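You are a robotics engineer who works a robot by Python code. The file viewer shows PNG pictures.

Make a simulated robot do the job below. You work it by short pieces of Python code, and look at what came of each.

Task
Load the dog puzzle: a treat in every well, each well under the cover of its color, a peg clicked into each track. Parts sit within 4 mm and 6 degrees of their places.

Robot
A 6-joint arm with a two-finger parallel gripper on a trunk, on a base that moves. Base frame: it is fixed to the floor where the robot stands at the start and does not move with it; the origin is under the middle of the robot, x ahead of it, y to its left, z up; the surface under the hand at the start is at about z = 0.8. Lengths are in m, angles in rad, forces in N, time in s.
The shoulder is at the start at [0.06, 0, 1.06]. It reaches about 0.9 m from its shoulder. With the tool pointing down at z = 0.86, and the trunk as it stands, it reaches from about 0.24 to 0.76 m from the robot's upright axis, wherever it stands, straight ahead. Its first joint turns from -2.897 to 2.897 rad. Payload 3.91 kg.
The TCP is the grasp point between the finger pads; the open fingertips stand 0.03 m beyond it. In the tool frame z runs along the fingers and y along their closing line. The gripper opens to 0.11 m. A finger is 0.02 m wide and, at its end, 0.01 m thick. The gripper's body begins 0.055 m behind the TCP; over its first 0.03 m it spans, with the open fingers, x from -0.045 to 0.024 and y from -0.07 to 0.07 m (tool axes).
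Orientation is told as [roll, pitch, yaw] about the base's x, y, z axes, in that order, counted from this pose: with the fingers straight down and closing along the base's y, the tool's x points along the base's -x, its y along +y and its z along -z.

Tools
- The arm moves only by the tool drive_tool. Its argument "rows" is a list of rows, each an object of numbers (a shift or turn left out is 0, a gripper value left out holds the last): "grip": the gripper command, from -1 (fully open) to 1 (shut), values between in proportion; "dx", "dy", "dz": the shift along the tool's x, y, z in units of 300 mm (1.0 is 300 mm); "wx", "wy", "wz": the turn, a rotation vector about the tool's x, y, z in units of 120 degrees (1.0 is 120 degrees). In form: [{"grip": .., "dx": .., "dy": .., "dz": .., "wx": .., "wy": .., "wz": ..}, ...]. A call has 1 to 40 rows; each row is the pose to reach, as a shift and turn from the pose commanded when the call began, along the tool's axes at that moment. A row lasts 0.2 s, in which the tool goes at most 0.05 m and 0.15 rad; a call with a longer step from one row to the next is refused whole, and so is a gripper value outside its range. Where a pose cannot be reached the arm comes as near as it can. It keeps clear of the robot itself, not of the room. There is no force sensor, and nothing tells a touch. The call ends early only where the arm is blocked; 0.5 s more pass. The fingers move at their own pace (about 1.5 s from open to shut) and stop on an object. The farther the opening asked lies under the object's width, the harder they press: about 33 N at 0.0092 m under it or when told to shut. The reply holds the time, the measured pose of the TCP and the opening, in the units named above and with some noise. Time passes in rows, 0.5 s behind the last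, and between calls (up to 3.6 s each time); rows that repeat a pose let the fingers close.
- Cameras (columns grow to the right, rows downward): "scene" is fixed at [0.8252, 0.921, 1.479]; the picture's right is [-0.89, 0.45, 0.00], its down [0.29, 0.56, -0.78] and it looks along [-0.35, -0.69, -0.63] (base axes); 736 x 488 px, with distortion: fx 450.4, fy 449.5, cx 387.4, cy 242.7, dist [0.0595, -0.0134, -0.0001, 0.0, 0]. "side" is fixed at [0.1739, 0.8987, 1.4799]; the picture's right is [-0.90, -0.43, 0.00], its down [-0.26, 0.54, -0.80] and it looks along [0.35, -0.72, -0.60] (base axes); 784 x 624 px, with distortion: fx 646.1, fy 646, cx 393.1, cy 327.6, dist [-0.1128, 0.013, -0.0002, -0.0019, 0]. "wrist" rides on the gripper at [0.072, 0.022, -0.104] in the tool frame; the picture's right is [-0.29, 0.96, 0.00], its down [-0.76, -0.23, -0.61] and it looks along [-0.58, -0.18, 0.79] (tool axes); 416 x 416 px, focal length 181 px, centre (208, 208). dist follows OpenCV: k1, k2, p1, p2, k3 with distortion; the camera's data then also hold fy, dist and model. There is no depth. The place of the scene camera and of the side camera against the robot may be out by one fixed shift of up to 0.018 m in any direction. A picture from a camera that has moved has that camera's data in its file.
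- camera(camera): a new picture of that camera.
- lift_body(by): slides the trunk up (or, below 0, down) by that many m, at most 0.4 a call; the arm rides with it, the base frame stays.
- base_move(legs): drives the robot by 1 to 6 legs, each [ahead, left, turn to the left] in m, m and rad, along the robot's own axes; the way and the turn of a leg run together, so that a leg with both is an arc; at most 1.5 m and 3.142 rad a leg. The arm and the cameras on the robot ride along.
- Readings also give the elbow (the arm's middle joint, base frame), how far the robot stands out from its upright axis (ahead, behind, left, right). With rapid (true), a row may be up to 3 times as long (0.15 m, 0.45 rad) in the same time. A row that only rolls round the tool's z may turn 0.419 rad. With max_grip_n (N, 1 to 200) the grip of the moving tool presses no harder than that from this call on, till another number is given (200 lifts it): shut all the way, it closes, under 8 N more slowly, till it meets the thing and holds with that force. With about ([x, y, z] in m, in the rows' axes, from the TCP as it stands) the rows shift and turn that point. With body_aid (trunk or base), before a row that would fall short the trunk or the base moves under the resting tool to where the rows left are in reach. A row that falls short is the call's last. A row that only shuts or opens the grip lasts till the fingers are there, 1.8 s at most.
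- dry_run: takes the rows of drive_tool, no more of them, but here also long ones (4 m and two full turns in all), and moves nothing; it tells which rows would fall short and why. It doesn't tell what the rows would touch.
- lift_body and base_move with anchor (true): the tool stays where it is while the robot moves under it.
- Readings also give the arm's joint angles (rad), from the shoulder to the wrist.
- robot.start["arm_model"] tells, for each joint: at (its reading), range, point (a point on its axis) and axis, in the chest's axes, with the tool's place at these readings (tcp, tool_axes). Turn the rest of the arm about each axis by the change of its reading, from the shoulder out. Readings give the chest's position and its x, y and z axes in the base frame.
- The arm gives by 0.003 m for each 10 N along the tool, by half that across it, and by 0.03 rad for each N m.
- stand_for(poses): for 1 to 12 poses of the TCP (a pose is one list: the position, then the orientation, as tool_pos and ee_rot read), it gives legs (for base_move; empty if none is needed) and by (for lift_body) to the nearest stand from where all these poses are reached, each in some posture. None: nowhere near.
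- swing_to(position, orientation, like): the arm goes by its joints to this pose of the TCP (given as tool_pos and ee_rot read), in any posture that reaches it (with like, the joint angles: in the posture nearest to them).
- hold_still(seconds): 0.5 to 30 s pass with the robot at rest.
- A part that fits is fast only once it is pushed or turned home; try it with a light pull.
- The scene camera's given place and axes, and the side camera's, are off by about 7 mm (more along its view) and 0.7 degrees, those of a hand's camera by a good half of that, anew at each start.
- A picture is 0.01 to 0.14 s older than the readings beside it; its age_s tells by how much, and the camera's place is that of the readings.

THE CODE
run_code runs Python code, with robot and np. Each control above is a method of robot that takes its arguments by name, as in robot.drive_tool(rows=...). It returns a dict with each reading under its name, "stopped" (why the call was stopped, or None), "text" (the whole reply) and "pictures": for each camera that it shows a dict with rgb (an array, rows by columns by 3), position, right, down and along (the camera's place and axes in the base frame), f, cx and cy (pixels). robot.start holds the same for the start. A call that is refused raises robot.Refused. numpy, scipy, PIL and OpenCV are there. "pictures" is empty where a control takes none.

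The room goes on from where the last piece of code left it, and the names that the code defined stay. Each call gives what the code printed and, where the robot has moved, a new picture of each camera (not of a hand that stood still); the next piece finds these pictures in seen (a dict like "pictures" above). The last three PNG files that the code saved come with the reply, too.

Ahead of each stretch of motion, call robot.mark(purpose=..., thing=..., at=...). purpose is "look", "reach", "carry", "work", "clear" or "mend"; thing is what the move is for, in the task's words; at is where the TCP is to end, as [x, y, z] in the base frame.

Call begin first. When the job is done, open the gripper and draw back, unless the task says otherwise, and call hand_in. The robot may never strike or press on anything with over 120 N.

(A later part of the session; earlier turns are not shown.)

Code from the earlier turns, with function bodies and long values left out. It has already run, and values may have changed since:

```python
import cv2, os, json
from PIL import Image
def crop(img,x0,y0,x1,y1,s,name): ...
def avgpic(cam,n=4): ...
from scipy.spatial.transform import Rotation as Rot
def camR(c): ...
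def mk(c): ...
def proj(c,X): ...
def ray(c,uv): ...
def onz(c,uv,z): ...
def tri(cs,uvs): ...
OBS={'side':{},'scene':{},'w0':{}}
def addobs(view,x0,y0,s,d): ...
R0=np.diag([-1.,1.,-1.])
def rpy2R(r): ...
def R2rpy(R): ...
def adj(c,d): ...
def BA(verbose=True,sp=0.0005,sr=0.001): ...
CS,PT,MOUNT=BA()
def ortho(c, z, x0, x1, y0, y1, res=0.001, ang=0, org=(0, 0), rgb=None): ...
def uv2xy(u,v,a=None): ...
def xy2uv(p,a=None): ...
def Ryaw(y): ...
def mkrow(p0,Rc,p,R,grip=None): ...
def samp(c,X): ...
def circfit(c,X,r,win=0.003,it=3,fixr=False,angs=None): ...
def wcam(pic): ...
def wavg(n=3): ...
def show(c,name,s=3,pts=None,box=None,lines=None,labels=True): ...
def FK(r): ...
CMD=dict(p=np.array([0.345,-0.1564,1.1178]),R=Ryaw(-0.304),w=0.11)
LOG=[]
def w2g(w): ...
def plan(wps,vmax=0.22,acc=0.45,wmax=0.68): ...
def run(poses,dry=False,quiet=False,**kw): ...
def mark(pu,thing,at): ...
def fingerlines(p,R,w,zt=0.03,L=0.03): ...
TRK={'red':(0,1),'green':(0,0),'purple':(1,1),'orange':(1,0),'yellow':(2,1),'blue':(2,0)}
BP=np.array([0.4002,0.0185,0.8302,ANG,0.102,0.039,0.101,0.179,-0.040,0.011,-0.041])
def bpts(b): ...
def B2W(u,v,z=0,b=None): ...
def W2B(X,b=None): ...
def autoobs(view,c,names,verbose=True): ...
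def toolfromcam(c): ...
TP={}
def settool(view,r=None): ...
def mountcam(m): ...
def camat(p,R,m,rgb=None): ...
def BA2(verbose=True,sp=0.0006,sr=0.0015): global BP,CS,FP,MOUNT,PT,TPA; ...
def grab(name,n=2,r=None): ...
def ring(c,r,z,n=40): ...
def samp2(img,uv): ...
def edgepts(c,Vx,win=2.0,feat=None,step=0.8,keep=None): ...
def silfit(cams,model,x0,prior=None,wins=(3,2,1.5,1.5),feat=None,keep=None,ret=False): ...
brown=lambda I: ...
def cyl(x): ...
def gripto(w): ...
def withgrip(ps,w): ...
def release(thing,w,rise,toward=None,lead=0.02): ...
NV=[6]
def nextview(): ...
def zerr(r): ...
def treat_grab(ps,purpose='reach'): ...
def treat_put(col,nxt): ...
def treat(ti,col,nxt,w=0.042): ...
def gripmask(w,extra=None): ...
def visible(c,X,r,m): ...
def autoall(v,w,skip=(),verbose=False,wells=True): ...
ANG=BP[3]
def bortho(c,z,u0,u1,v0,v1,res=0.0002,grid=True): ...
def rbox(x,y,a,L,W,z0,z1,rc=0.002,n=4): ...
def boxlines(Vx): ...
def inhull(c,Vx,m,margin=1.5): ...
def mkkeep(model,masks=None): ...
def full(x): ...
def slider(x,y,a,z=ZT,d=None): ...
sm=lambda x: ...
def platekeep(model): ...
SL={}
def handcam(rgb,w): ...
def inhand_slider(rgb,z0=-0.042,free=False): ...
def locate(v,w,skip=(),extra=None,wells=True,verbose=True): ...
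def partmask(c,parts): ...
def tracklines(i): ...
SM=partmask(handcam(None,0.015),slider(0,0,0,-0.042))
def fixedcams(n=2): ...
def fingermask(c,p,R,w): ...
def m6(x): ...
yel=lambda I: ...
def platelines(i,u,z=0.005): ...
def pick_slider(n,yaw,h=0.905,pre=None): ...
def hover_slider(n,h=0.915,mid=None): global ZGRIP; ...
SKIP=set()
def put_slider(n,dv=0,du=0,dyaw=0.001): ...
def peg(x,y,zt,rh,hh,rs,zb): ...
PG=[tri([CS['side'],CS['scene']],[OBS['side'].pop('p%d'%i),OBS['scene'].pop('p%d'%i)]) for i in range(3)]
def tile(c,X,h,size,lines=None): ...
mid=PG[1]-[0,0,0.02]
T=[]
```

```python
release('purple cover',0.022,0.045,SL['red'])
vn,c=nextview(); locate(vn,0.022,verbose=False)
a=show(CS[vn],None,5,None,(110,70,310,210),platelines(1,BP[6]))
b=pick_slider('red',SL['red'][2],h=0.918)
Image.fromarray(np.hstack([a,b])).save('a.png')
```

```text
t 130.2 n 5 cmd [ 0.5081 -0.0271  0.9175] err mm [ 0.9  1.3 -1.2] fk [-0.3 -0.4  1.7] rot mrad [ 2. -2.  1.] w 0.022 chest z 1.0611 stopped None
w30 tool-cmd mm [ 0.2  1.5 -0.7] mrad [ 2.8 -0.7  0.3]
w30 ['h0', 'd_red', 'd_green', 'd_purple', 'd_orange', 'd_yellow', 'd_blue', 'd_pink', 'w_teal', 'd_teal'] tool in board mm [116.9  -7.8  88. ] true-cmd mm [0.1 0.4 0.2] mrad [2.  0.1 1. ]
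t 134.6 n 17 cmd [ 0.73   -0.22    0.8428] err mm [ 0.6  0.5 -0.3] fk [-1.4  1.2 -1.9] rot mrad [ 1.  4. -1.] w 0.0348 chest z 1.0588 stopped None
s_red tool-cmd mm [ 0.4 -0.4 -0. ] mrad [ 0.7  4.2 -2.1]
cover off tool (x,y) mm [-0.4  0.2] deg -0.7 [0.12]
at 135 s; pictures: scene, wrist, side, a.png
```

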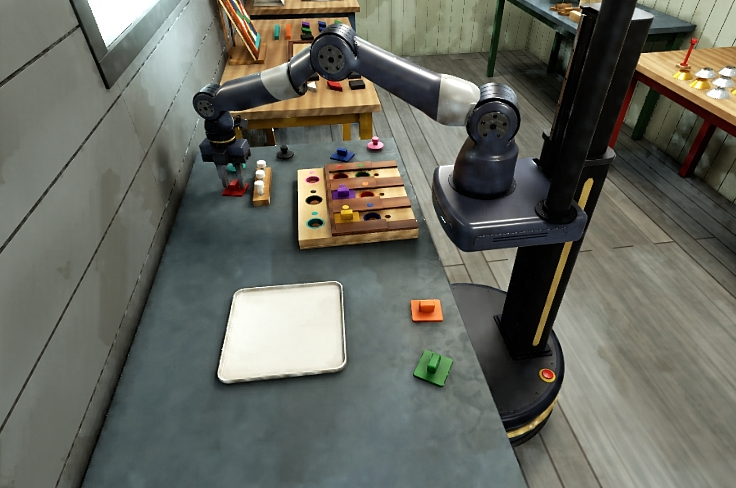

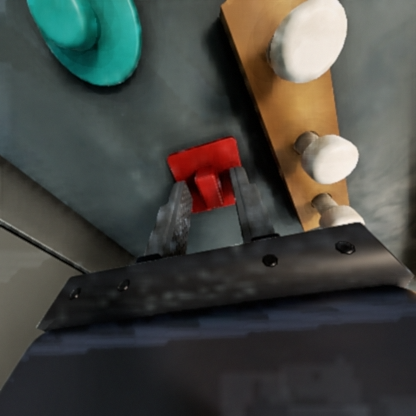

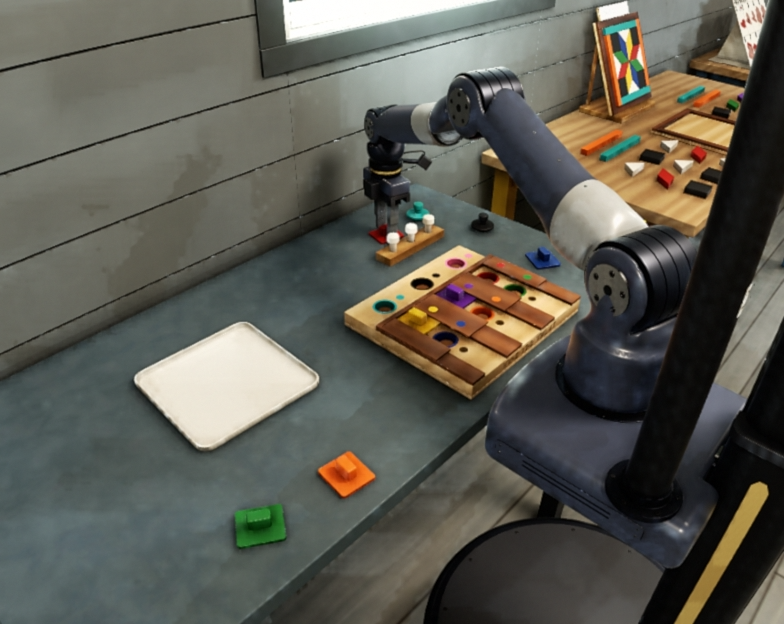

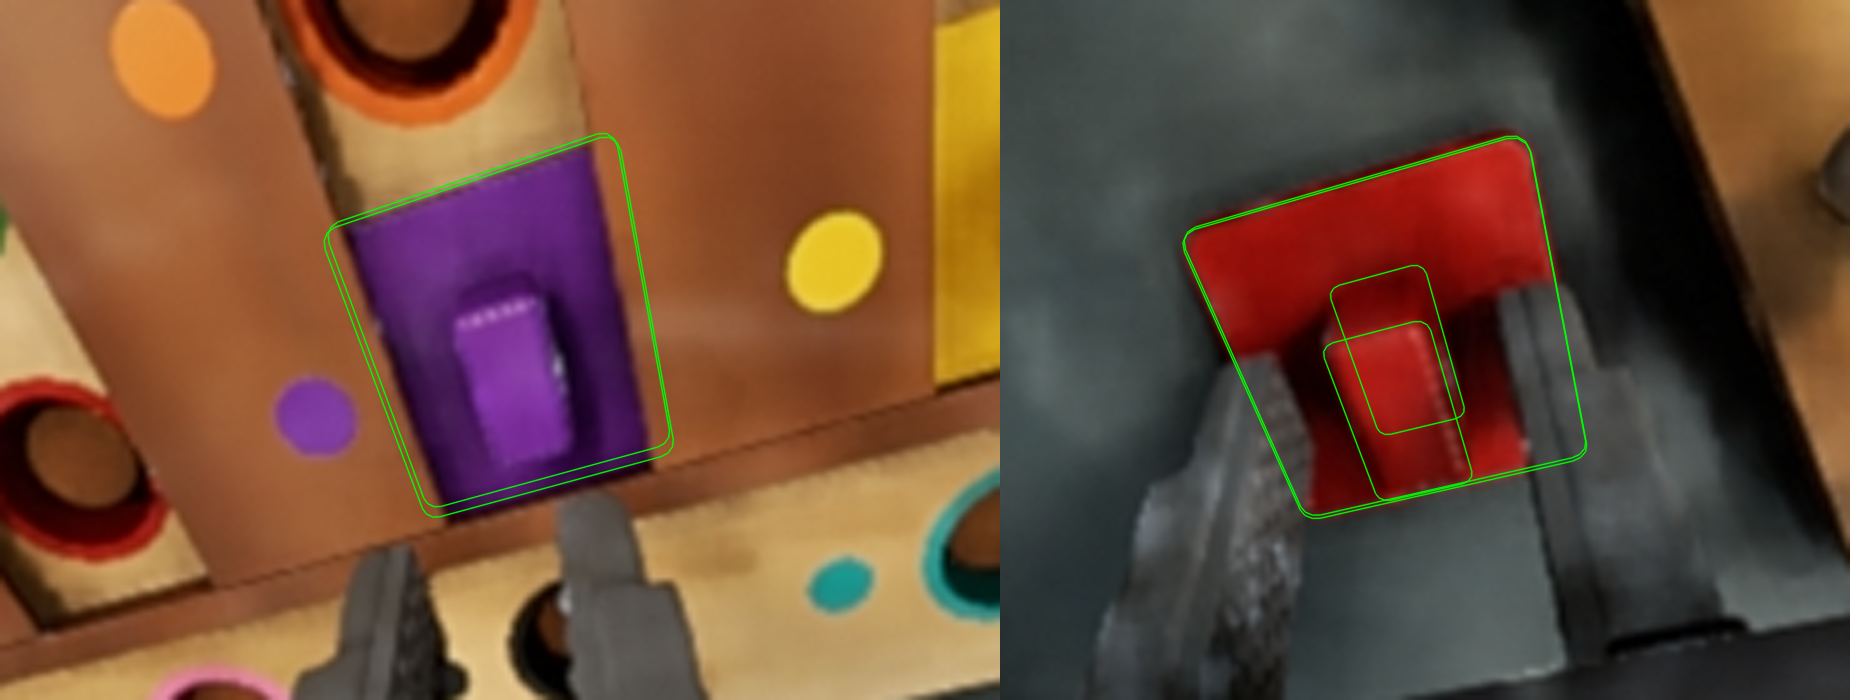

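```python
def hover_slider(n,h=0.915,mid=None,b0=(0.05,0.06),h2=None):
    global ZGRIP
    r0=LOG[-1]['r']; r=run([gripto(0.009)])
    assert 0.013<r['width']<0.017
    ZGRIP=np.mean([r['tool_pos'][2],r0['tool_pos'][2],FK(r)[0][2],TP['s_'+n][0][2]])
    i=TRK[n][0]; g=CMD['p'].copy(); e=B2W(-0.029,(i-1)*BP[4]-0.0002); e[2]=0.89
    ps=plan([dict(p=(g[0],g[1],h),b=b0)]+(mid or [])+[dict(p=(e[0],e[1],h2 or h),yaw=ANG+0.001,b=(0.05,0.018),v=0.2),dict(p=e,v=0.08)])
    assert 'every' in run(ps,dry=True), run(ps,dry=True)
    mark('carry',n+' cover',e); r=run(ps)
    vn,c=nextview(); p,R=locate(vn,0.015,extra=SM,skip=SKIP)
    x,e2,im=inhand_slider(c['rgb'],free=True); print('in hand',x*1e3,e2,'zgrip',ZGRIP)
    pc=W2B(p+R@R0@np.array([x[0],x[1],-0.04])); print('plate in board mm',pc*1e3,'yaw mrad',(R2rpy(R)[2]+x[2]-ANG)*1e3)
    return np.hstack([im,show(CS[vn],None,4,None,(90,90,340,240),tracklines(i))])
Image.fromarray(hover_slider('red',0.925,b0=(0.03,0.045),h2=0.915)).save('a.png')
```

```text
t 135.8 n 1 cmd [ 0.73   -0.22    0.8428] err mm [ 0.5  0.8 -0.2] fk [-0.9  1.6 -1.3] rot mrad [ 2.  6. -1.] w 0.015 chest z 1.0588 stopped None
t 140.1 n 16 cmd [ 0.3413 -0.0709  0.89  ] err mm [-0.6  0.5  0.7] fk [-0.3  0.   1.4] rot mrad [ 3. -3.  2.] w 0.015 chest z 1.0605 stopped None
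w31 tool-cmd mm [-0.3  0.5  1.3] mrad [ 3.9 -2.5 -0.3]
w31 h1 r7.0 e0.06 d(0.4,0.1); d_orange r8.1 e0.15 d(0.7,0.0); d_blue r7.8 e0.08 d(0.7,0.3)
w31 ['h1', 'd_orange', 'd_blue'] tool in board mm [-29.6 -99.8  61.2] true-cmd mm [-0.5  0.5  1. ] mrad [ 3.9 -2.3 -0.3]
in hand [ -0.4117  -0.1143   0.7097 -43.7325] [0.07] zgrip 0.8423384535048671
plate in board mm [-29.9874 -99.723   21.2392] yaw mrad 1.4555053426277276
at 140 s; pictures: scene, wrist, side, a.png
```

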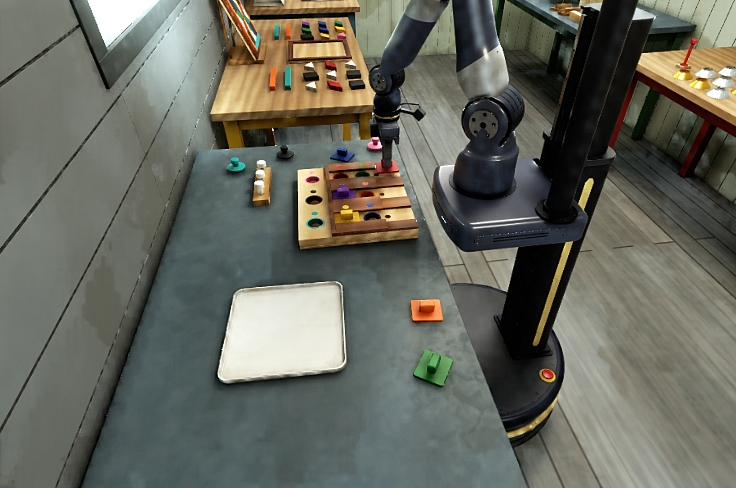

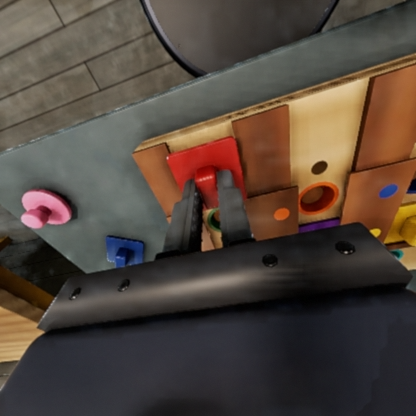

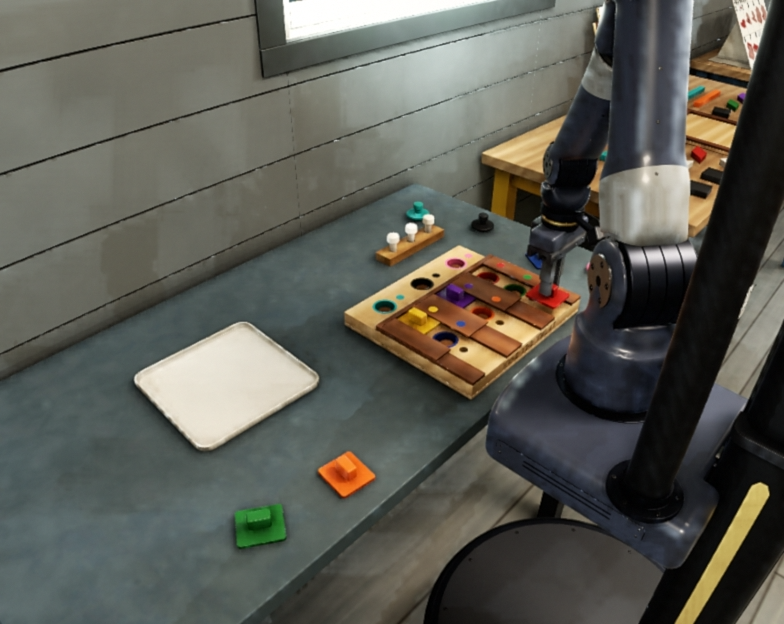

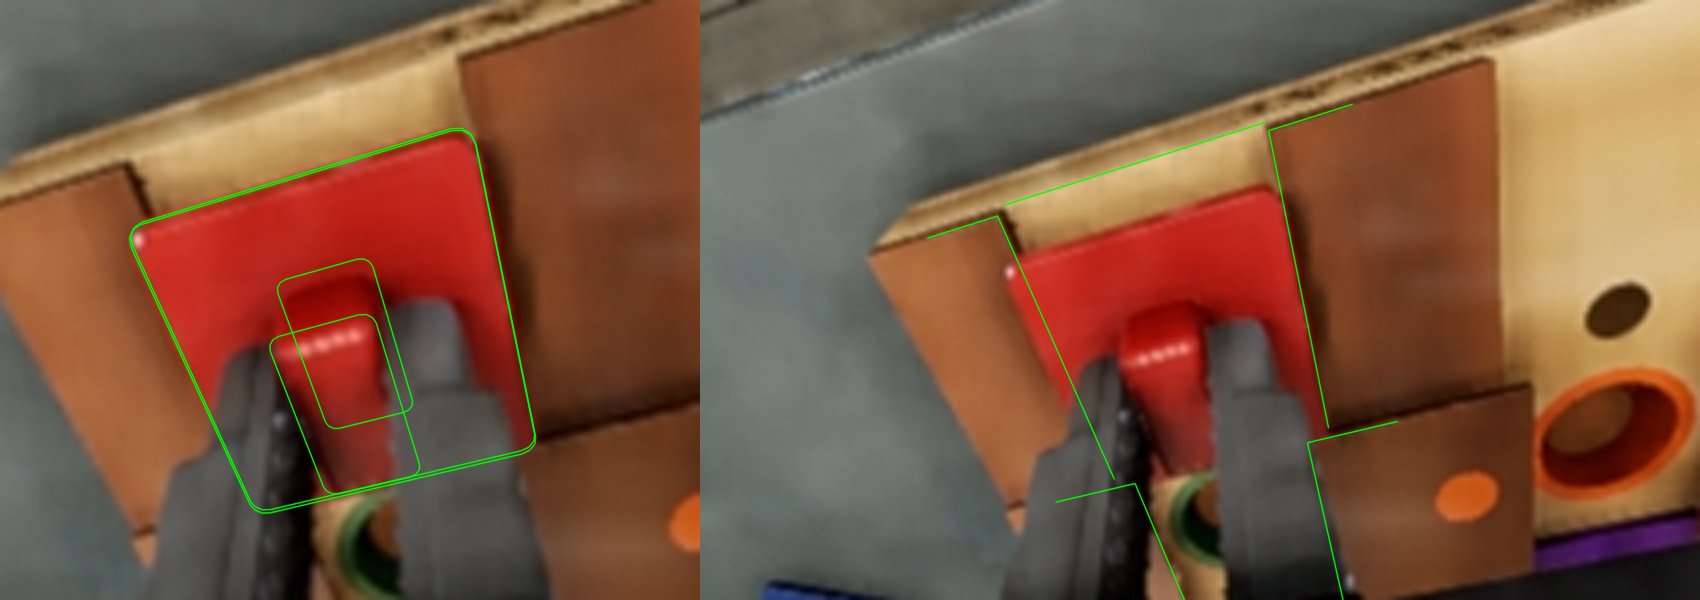

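```python
Image.fromarray(put_slider('red',-0.0003,-0.0004)).save('a.png')
```

```text
t 141.0 n 3 cmd [ 0.3413 -0.071   0.8715] err mm [-0.8 -0.3  1.3] fk [ 0.6 -0.4  2. ] rot mrad [ 4. -1.  2.] w 0.0151 chest z 1.0607 stopped None
w32 tool-cmd mm [-0.5  0.4  1.9] mrad [ 2.7 -1.6  0.6]
w32 ['h1'] tool in board mm [ -28.8 -100.2   44.1] true-cmd mm [ 0.2 -0.   2.3] mrad [ 2.7 -1.8  0.3]
plate bottom over floor mm 1.5
Traceback (most recent call last):
  File "code42", line 2, in <module>
    Image.fromarray(put_slider('red',-0.0003,-0.0004)).save('a.png')
                    ~~~~~~~~~~^^^^^^^^^^^^^^^^^^^^^^^
  File "code38", line 10, in put_slider
    assert p[2]-ZGRIP-0.030<0.001 and np.abs(Rot.from_matrix(R@CMD['R'].T).as_rotvec()).max()<0.012
           ^^^^^^^^^^^^^^^^^^^^^^^^^^^^^^^^^^^^^^^^^^^^^^^^^^^^^^^^^^^^^^^^^^^^^^^^^^^^^^^^^^^^^^^^
AssertionError
at 141 s; pictures: scene, wrist, side, a.png
```

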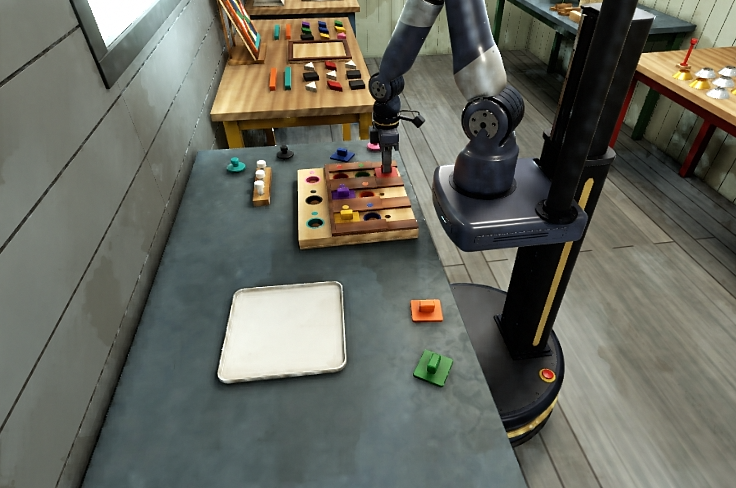

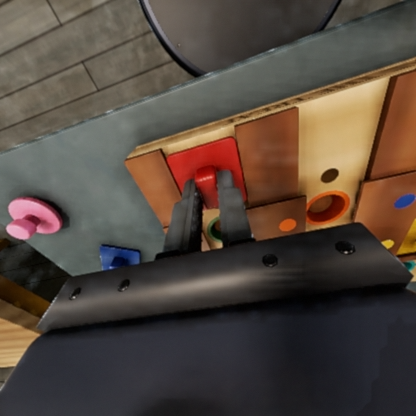

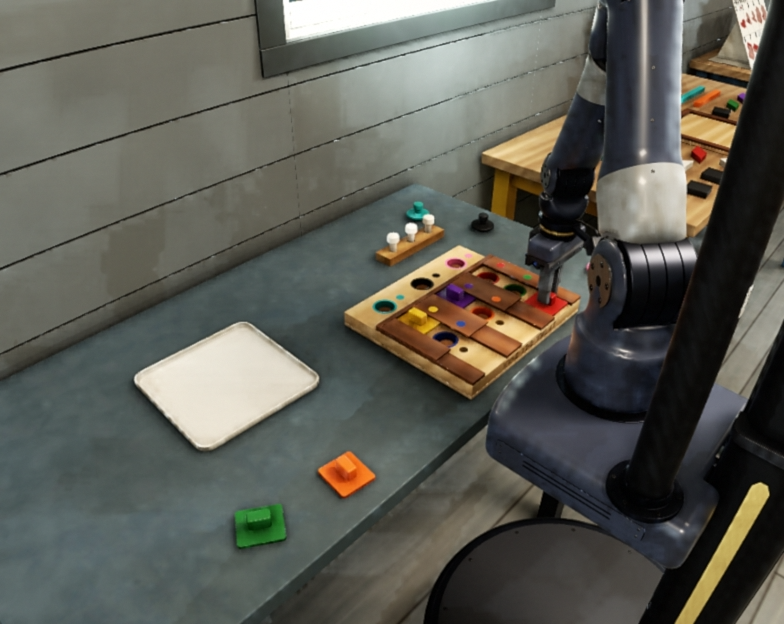

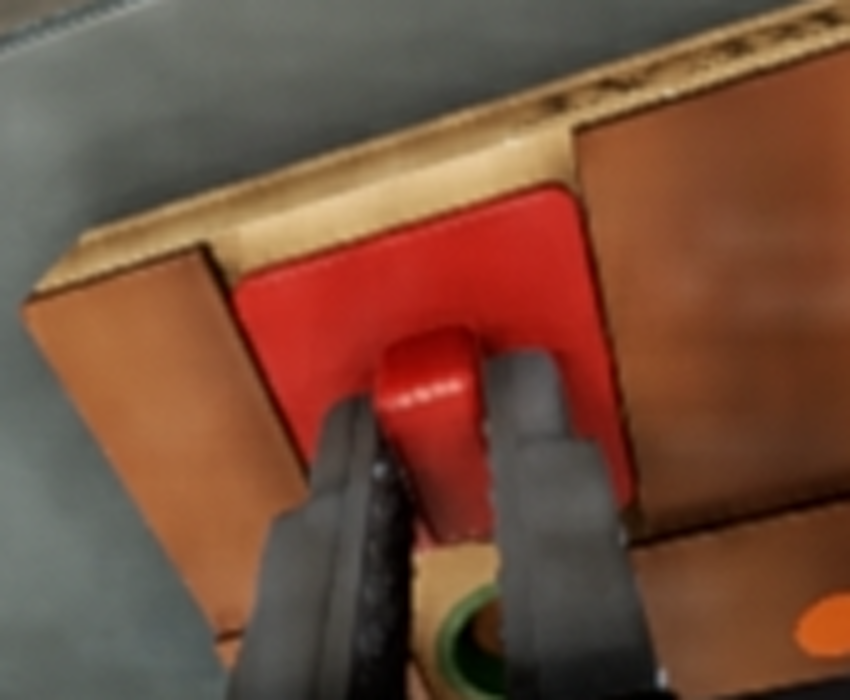

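```python
z=0.8728
a_=B2W(-0.024,-BP[4]-0.0002); a_[2]=z; e=B2W(BP[6]-0.0004,-BP[4]-0.0002); e[2]=z
mark('work','red cover',e); r=run(plan([dict(p=a_,b=0.002,v=0.04),dict(p=e,v=0.075)],acc=0.25))
vn,c=nextview(); p,R=locate(vn,0.015,extra=SM,verbose=False)
show(CS[vn],'a.png',5,None,(120,100,290,240),platelines(0,BP[6]))
```

```text
t 143.6 n 11 cmd [ 0.4629 -0.1092  0.8728] err mm [-0.7  1.3  0.3] fk [ 1.2 -0.1  1. ] rot mrad [ 4. -1.  2.] w 0.015 chest z 1.0605 stopped None
w33 tool-cmd mm [-0.1  0.9 -0. ] mrad [ 3.2 -2.   0.2]
w33 ['d_green', 'd_purple', 'd_orange', 'd_teal'] tool in board mm [ 99.  -99.4  43.4] true-cmd mm [0.7 0.5 0.4] mrad [ 3.  -1.6 -0.7]
at 144 s; pictures: scene, wrist, side, a.png
```

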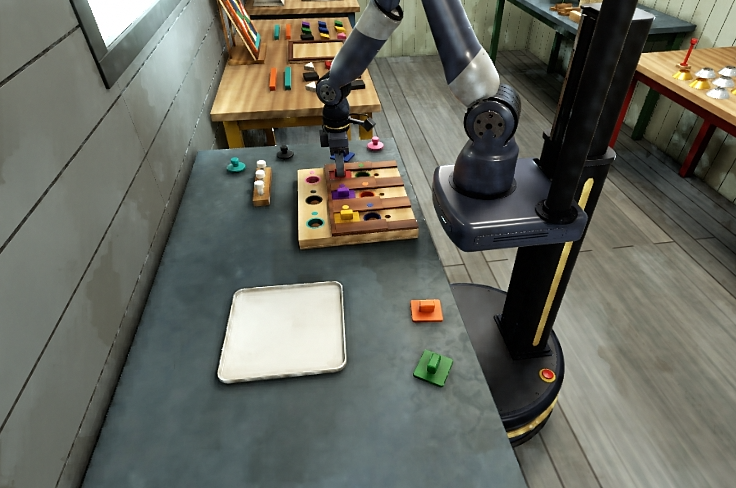

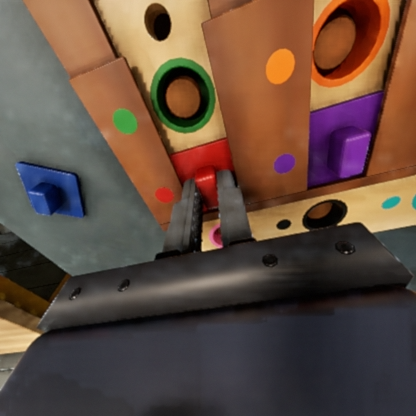

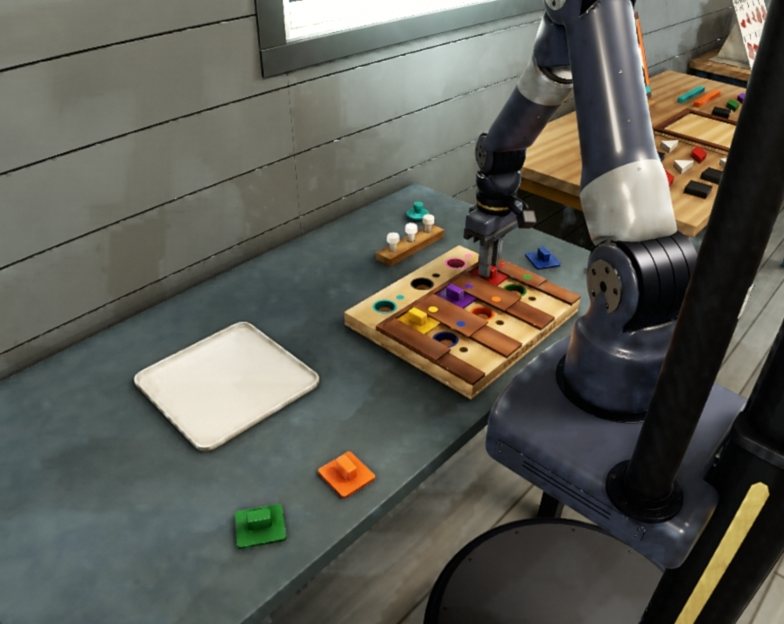

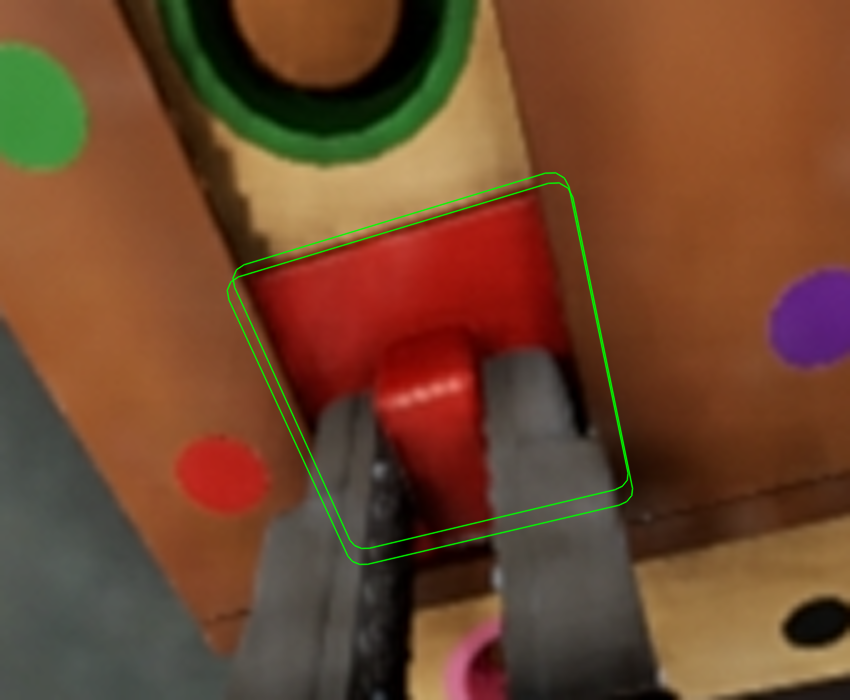

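```python
release('red cover',0.022,0.04,SL['blue'])
vn,c=nextview(); locate(vn,0.022,verbose=False)
a=show(CS[vn],None,5,None,(130,70,330,210),platelines(0,BP[6]))
b=pick_slider('blue',SL['blue'][2],h=0.905)
Image.fromarray(np.hstack([a,b])).save('a.png')
Image.fromarray(np.hstack([bortho(CS[v],0.005,0.05,0.15,v0-0.04,v0+0.04,0.00015) for v,v0 in [('w26',0.1),('w30',0),(vn,-0.1)]])).save('b.png')
```

```text
t 145.3 n 5 cmd [ 0.455  -0.1276  0.9128] err mm [-0.   0.3  0.8] fk [ 0.7 -0.5  0.5] rot mrad [ 4. -1.  2.] w 0.022 chest z 1.0605 stopped None
w34 tool-cmd mm [0.4 0.4 0.5] mrad [ 4.2 -0.5  0.3]
w34 ['h0', 'd_green', 'd_purple', 'd_orange', 'd_pink', 'w_black', 'd_black', 'd_teal'] tool in board mm [  96.7 -119.6   82.9] true-cmd mm [ 0.3  0.3 -0.1] mrad [ 4.1 -0.7 -0.2]
t 147.9 n 10 cmd [ 0.3952 -0.2673  0.8428] err mm [-0.8  0.3 -1.3] fk [-0.7  0.4 -0.3] rot mrad [ 3. -3. -5.] w 0.0359 chest z 1.0596 stopped None
s_blue tool-cmd mm [-0.1  0.3 -0.4] mrad [ 1.5 -4.2 -4.4]
cover off tool (x,y) mm [-1.3 -0.3] deg 0.0 [0.12]
at 148 s; pictures: scene, wrist, side, a.png, b.png
```

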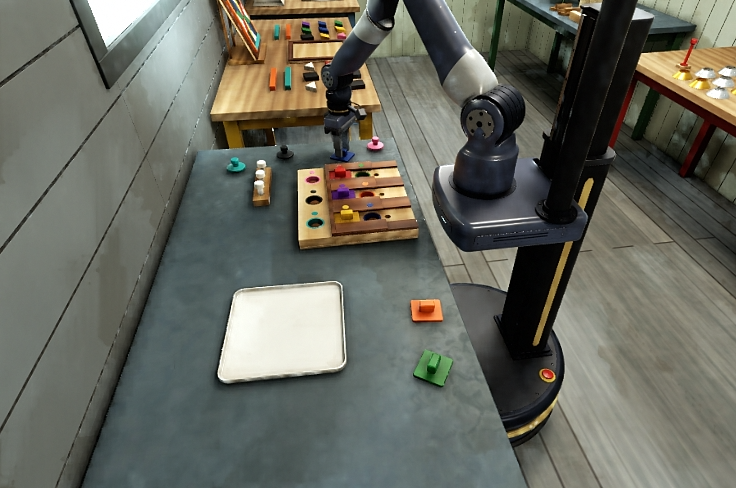

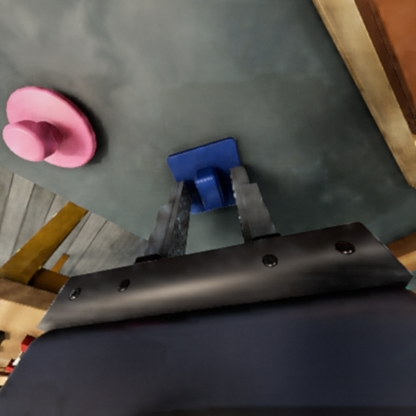

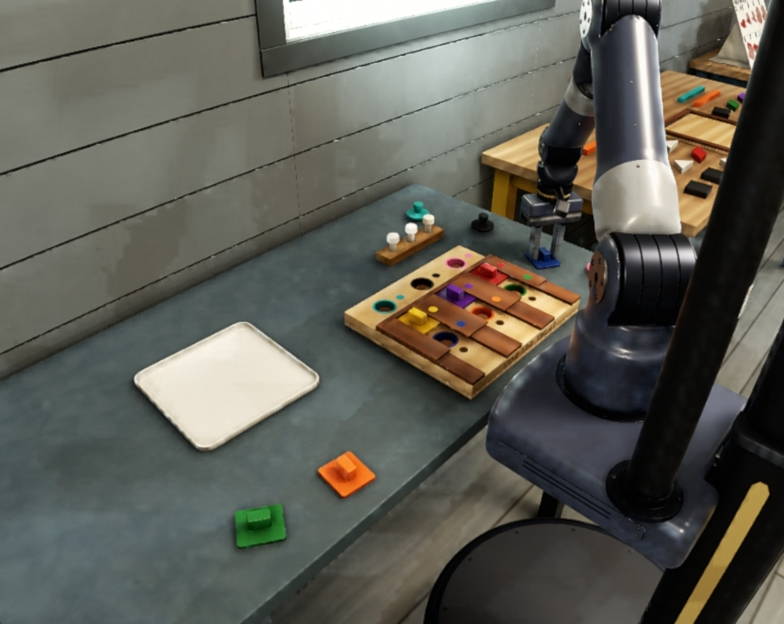

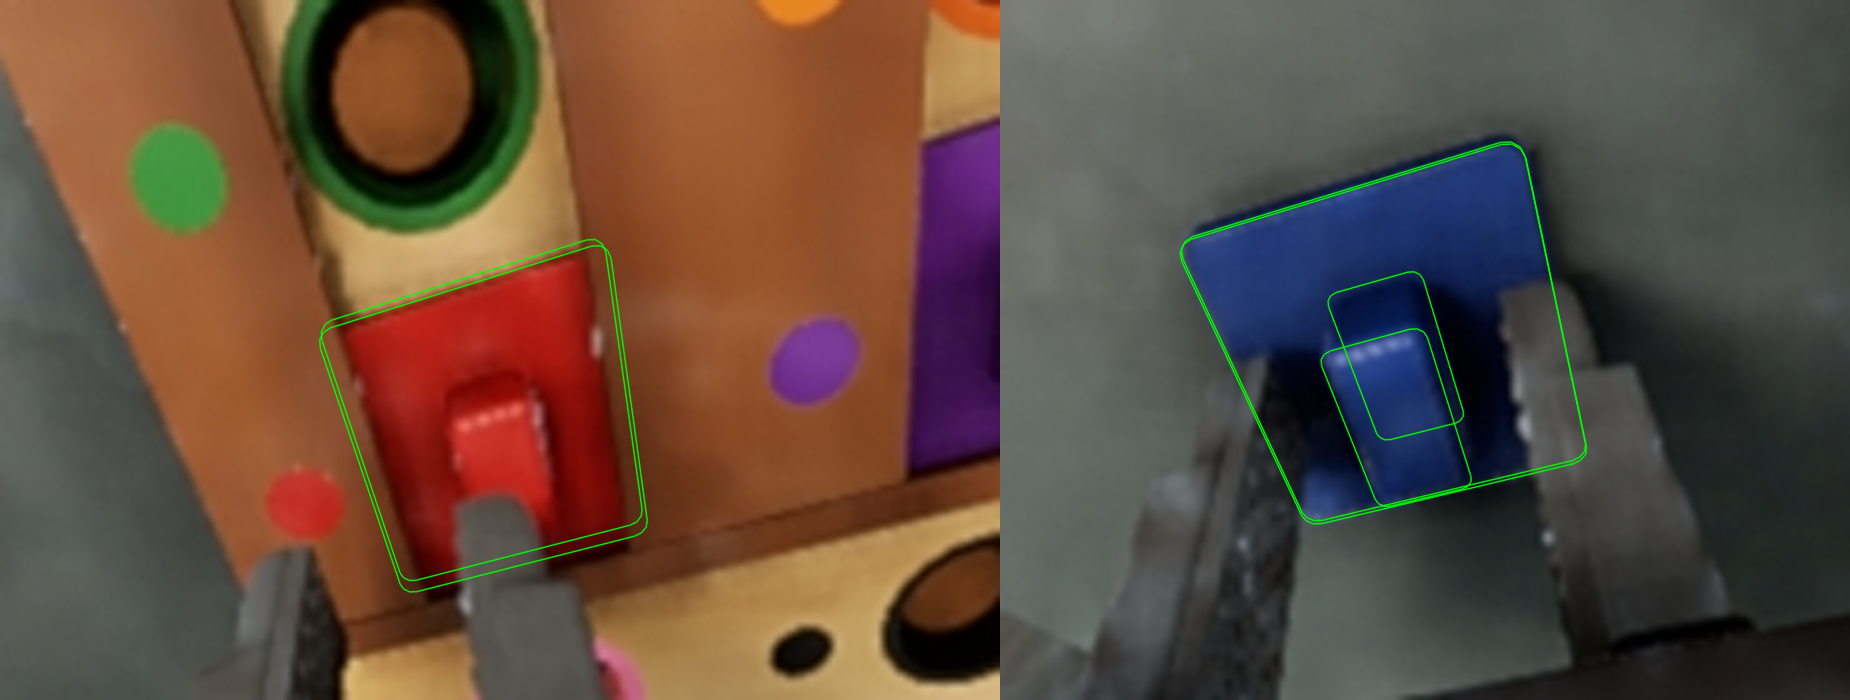

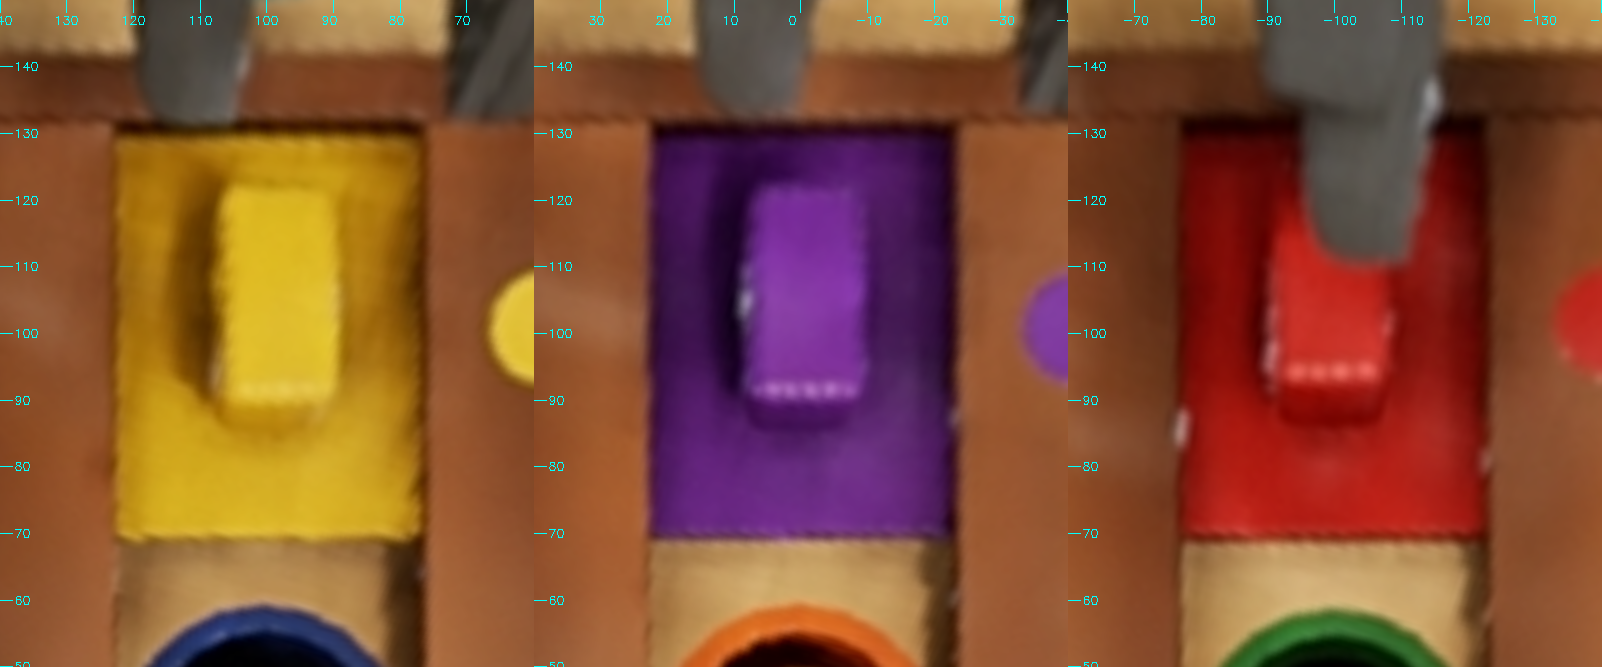

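```python
Image.fromarray(hover_slider('blue',0.912,b0=(0.04,0.05))).save('a.png')
```

```text
t 149.0 n 1 cmd [ 0.3952 -0.2673  0.8428] err mm [-1.  -0.8  0.2] fk [-0.8  0.1  0.2] rot mrad [ 2. -2. -3.] w 0.0151 chest z 1.0597 stopped None
t 152.2 n 14 cmd [0.4014 0.1197 0.89  ] err mm [-0.9  0.9  0.6] fk [-1.9 -0.5  0.7] rot mrad [ 1. -0. -1.] w 0.0151 chest z 1.0607 stopped None
w35 tool-cmd mm [-0.6  1.5  0.3] mrad [ 1.   0.7 -0.9]
w35 h0 r6.6 e0.14 d(-0.9,1.2); h1 r6.8 e0.09 d(-0.6,0.9); d_green r7.3 e0.12 d(-0.9,1.5); d_orange r8.2 e0.17 d(-0.4,0.4)
w35 ['h0', 'h1', 'd_green', 'd_orange'] tool in board mm [-29.5 100.6  60.7] true-cmd mm [-0.2  1.   0.5] mrad [0.5 0.7 0. ]
in hand [ -0.4756   0.0479   2.053  -43.1185] [0.08] zgrip 0.8424906511853365
plate in board mm [-29.969  100.6878  20.7447] yaw mrad 3.087110198082166
at 152 s; pictures: scene, wrist, side, a.png
```

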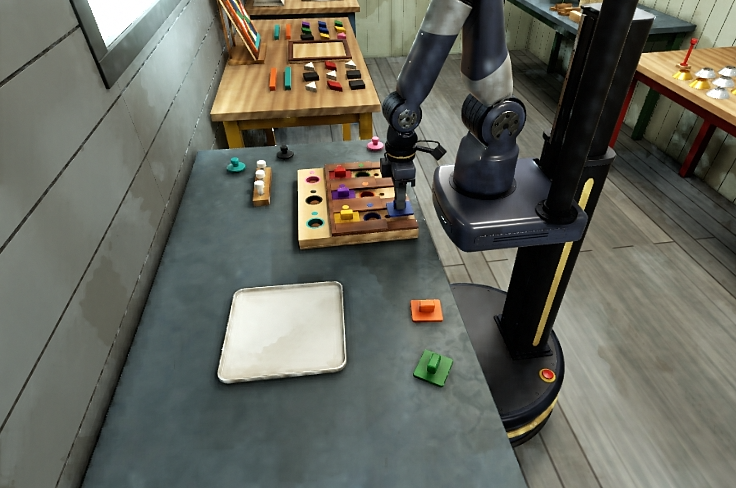

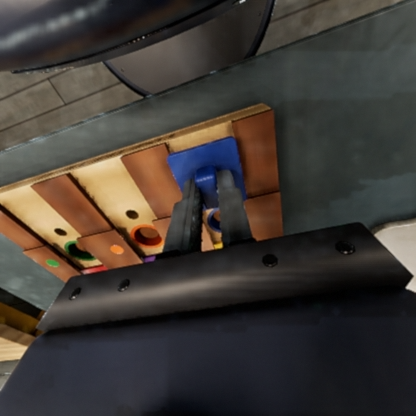

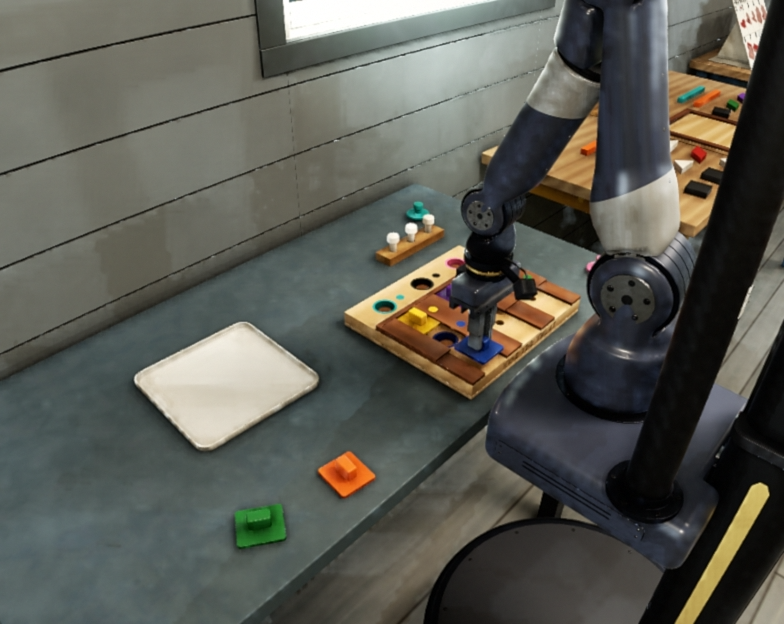

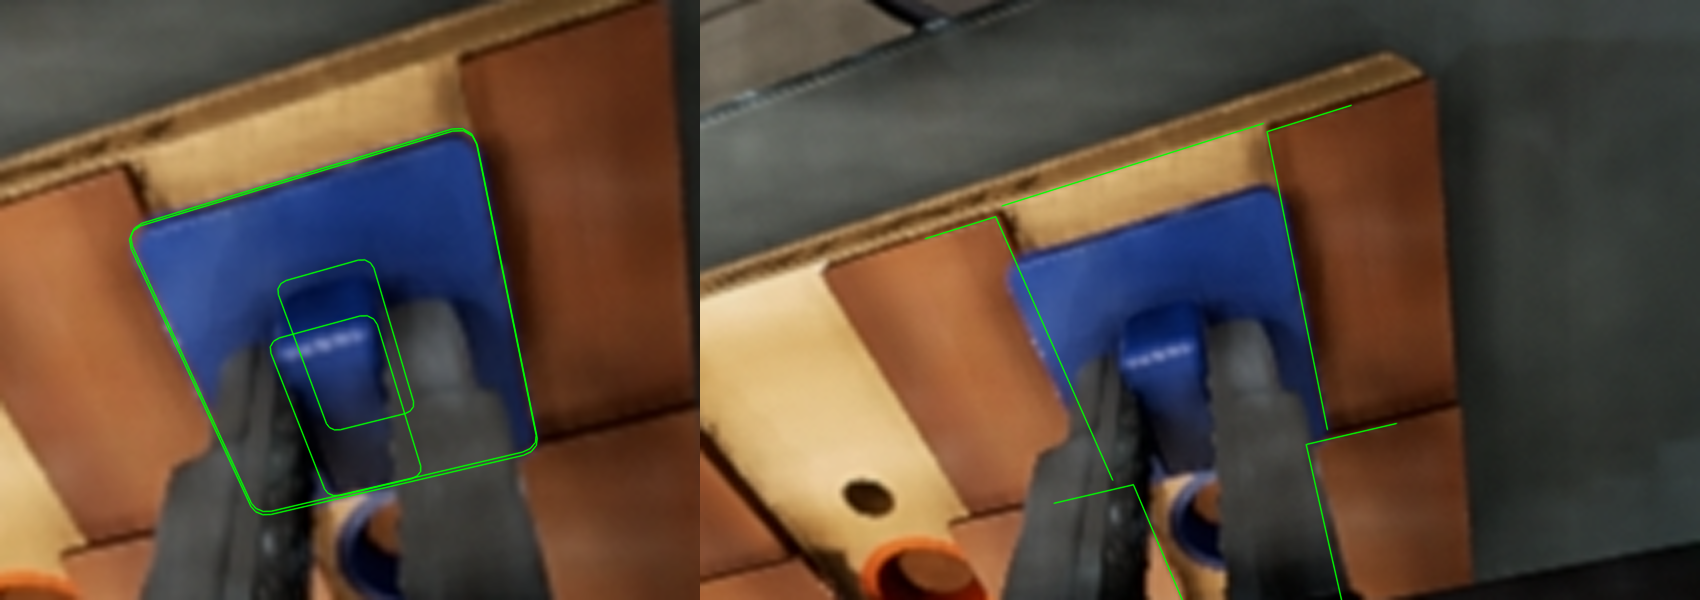

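```python
def put_slider(n,dv=0,du=0,dyaw=0.001):
    i,j=TRK[n]; v=(i-1)*BP[4]; z=ZGRIP+0.030-0.0008
    e=B2W(-0.029,v+dv); e[2]=z
    mark('carry',n+' cover',e); r=run(plan([dict(p=e,yaw=ANG+dyaw,v=0.045)]))
    vn,c=nextview(); p,R=locate(vn,0.015,extra=SM,skip=SKIP,verbose=False)
    print('plate bottom over floor mm',((p[2]-ZGRIP-0.030)*1e3).round(1))
    a=show(CS[vn],None,5,None,(120,100,290,240))
    Image.fromarray(a).save('a.png')
    assert p[2]-ZGRIP-0.030<0.0015 and np.abs(Rot.from_matrix(R@CMD['R'].T).as_rotvec()).max()<0.012
    e=B2W(BP[5+j]+du,v-0.0004); e[2]=z
    mark('work',n+' cover',e); r=run(plan([dict(p=e,v=0.07)],acc=0.25))
    vn,c=nextview(); p,R=locate(vn,0.015,extra=SM,skip=SKIP,verbose=False)
    return np.hstack([a,show(CS[vn],None,5,None,(120,100,290,240),platelines(i,BP[5+j])),bortho(CS[vn],0.005,-0.03,0.04,v-0.04,v+0.04,0.0001)[:700]])
ZGRIP=0.8429
Image.fromarray(put_slider('blue',-0.0007,-0.0004,0.0)).save('a.png')
```

```text
t 153.2 n 3 cmd [0.4012 0.1192 0.8721] err mm [ 0.1  2.  -0.2] fk [-0.9  0.3  1.7] rot mrad [ 1. -0.  0.] w 0.0151 chest z 1.0608 stopped None
w36 tool-cmd mm [-0.   1.6  0.1] mrad [ 1.6 -0.1  0.1]
w36 ['h0', 'h1', 'd_green'] tool in board mm [-29.1 100.5  43.4] true-cmd mm [0.3 1.3 1.1] mrad [ 0.6 -0.1  0.8]
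plate bottom over floor mm 0.3
t 154.9 n 7 cmd [0.4648 0.0995 0.8721] err mm [-1.6  0.9  0.9] fk [-2.1 -0.5  1.7] rot mrad [1. 1. 0.] w 0.0151 chest z 1.0608 stopped None
w37 tool-cmd mm [-1.2  1.1  0.9] mrad [ 1.2 -0.6 -0.2]
w37 ['h1', 'd_orange'] tool in board mm [ 37.1 100.   43.3] true-cmd mm [-0.3  0.6  1. ] mrad [ 1.3 -0.5  0.5]
at 155 s; pictures: scene, wrist, side
```

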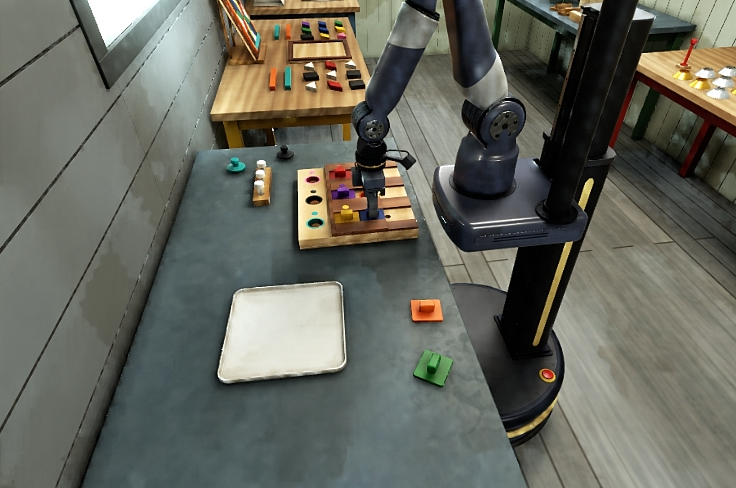

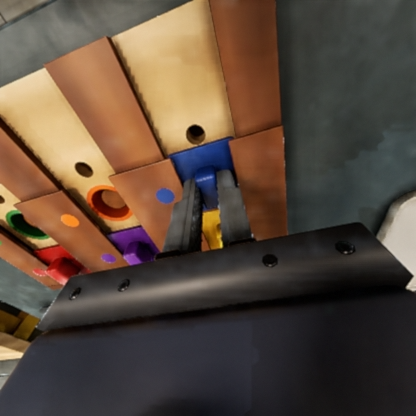

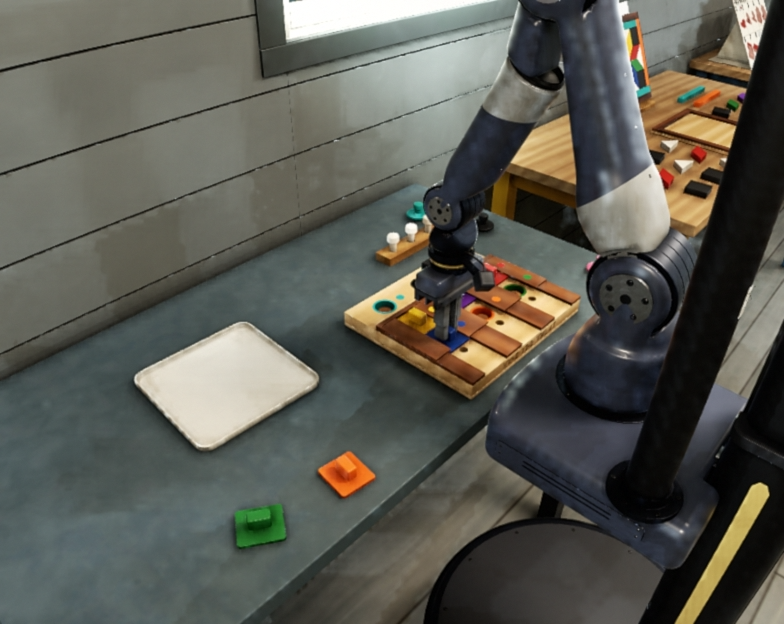

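```python
vn='w%d'%(NV[0]-1)
Image.fromarray(np.hstack([bortho(CS[vn],z,-0.02,0.03,0.065,0.135,0.0001) for z in (0,0.005)])).save('b.png')
def uprofile(c,z,v0,u0,u1,hw=0.012):
    us=np.arange(u0,u1,0.0001); I=np.mean([samp(c,np.array([B2W(u,v,z) for u in us])) for v in np.linspace(v0-hw,v0+hw,15)],0)
    g=np.linalg.norm(np.gradient(I,axis=0),axis=1); w=np.clip(g-0.5*g.max(),0,None); return (w*us).sum()/w.sum()
print('rear edge (floor level)',[uprofile(CS[vn],0,0.1+s*0.015,0.002,0.014,0.004) for s in (1,-1)])
print('hole',W2B(circfit(CS[vn],PT['h2'],0.007,0.002,angs=np.linspace(1.0,5.0,30)+ANG)[0]))
```

```text
rear edge (floor level) [np.float64(0.008018706775464587), np.float64(0.008313972218618033)]
hole [0.0001 0.0999 0.    ]
at 155 s; pictures: b.png
```

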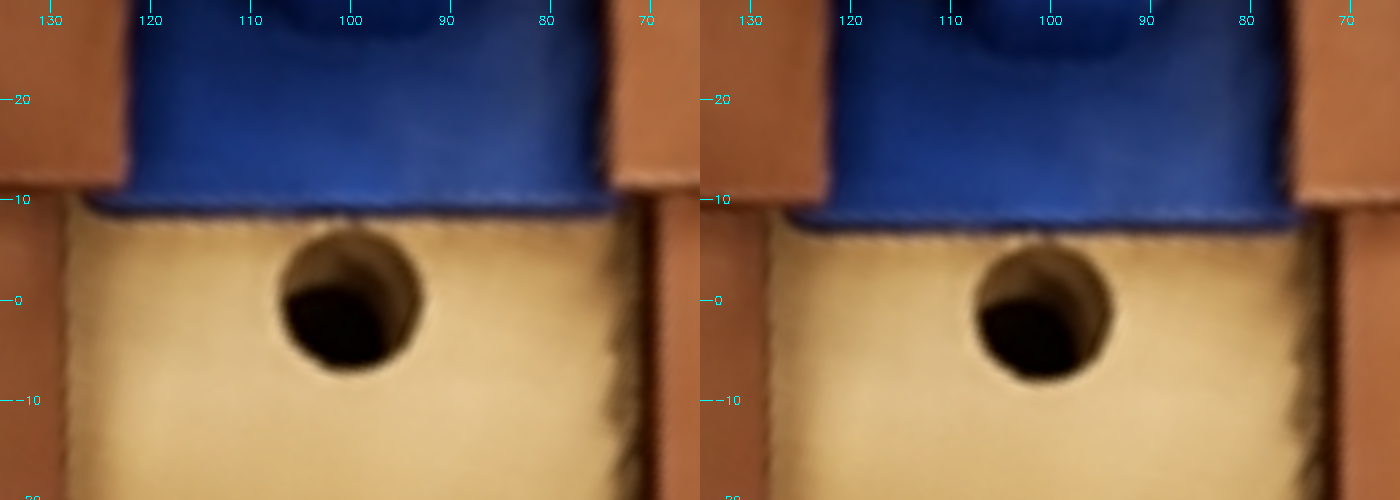

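```python
release('blue cover',0.022,0.04,SL['orange'])
vn,c=nextview(); locate(vn,0.022,verbose=False)
a=show(CS[vn],None,5,None,(90,70,290,210),platelines(2,BP[5]))
b=pick_slider('orange',SL['orange'][2],h=0.905)
Image.fromarray(np.hstack([a,b])).save('a.png')
```

```text
t 156.7 n 5 cmd [0.4662 0.1194 0.9121] err mm [-0.4  1.7 -1.5] fk [-0.6 -0.8  0.5] rot mrad [-1.  1.  0.] w 0.022 chest z 1.0607 stopped None
w38 tool-cmd mm [ 0.4  1.2 -0.4] mrad [-0.5  0.3  0.9]
w38 ['h0', 'h1', 'h2', 'd_red', 'd_green', 'd_purple', 'd_orange', 'd_blue'] tool in board mm [ 33.1 119.5  82.1] true-cmd mm [ 0.4  0.4 -0.3] mrad [-1.4  0.4  1.8]
t 159.8 n 12 cmd [0.4866 0.3992 0.8428] err mm [ 0.5  2.  -1. ] fk [-0.3  0.7 -1.1] rot mrad [0. 3. 2.] w 0.0353 chest z 1.0593 stopped None
s_orange tool-cmd mm [ 0.6  2.4 -0.3] mrad [-0.6  2.6  1.4]
cover off tool (x,y) mm [ 0.  -1.5] deg -0.2 [0.12]
at 160 s; pictures: scene, wrist, side, a.png
```

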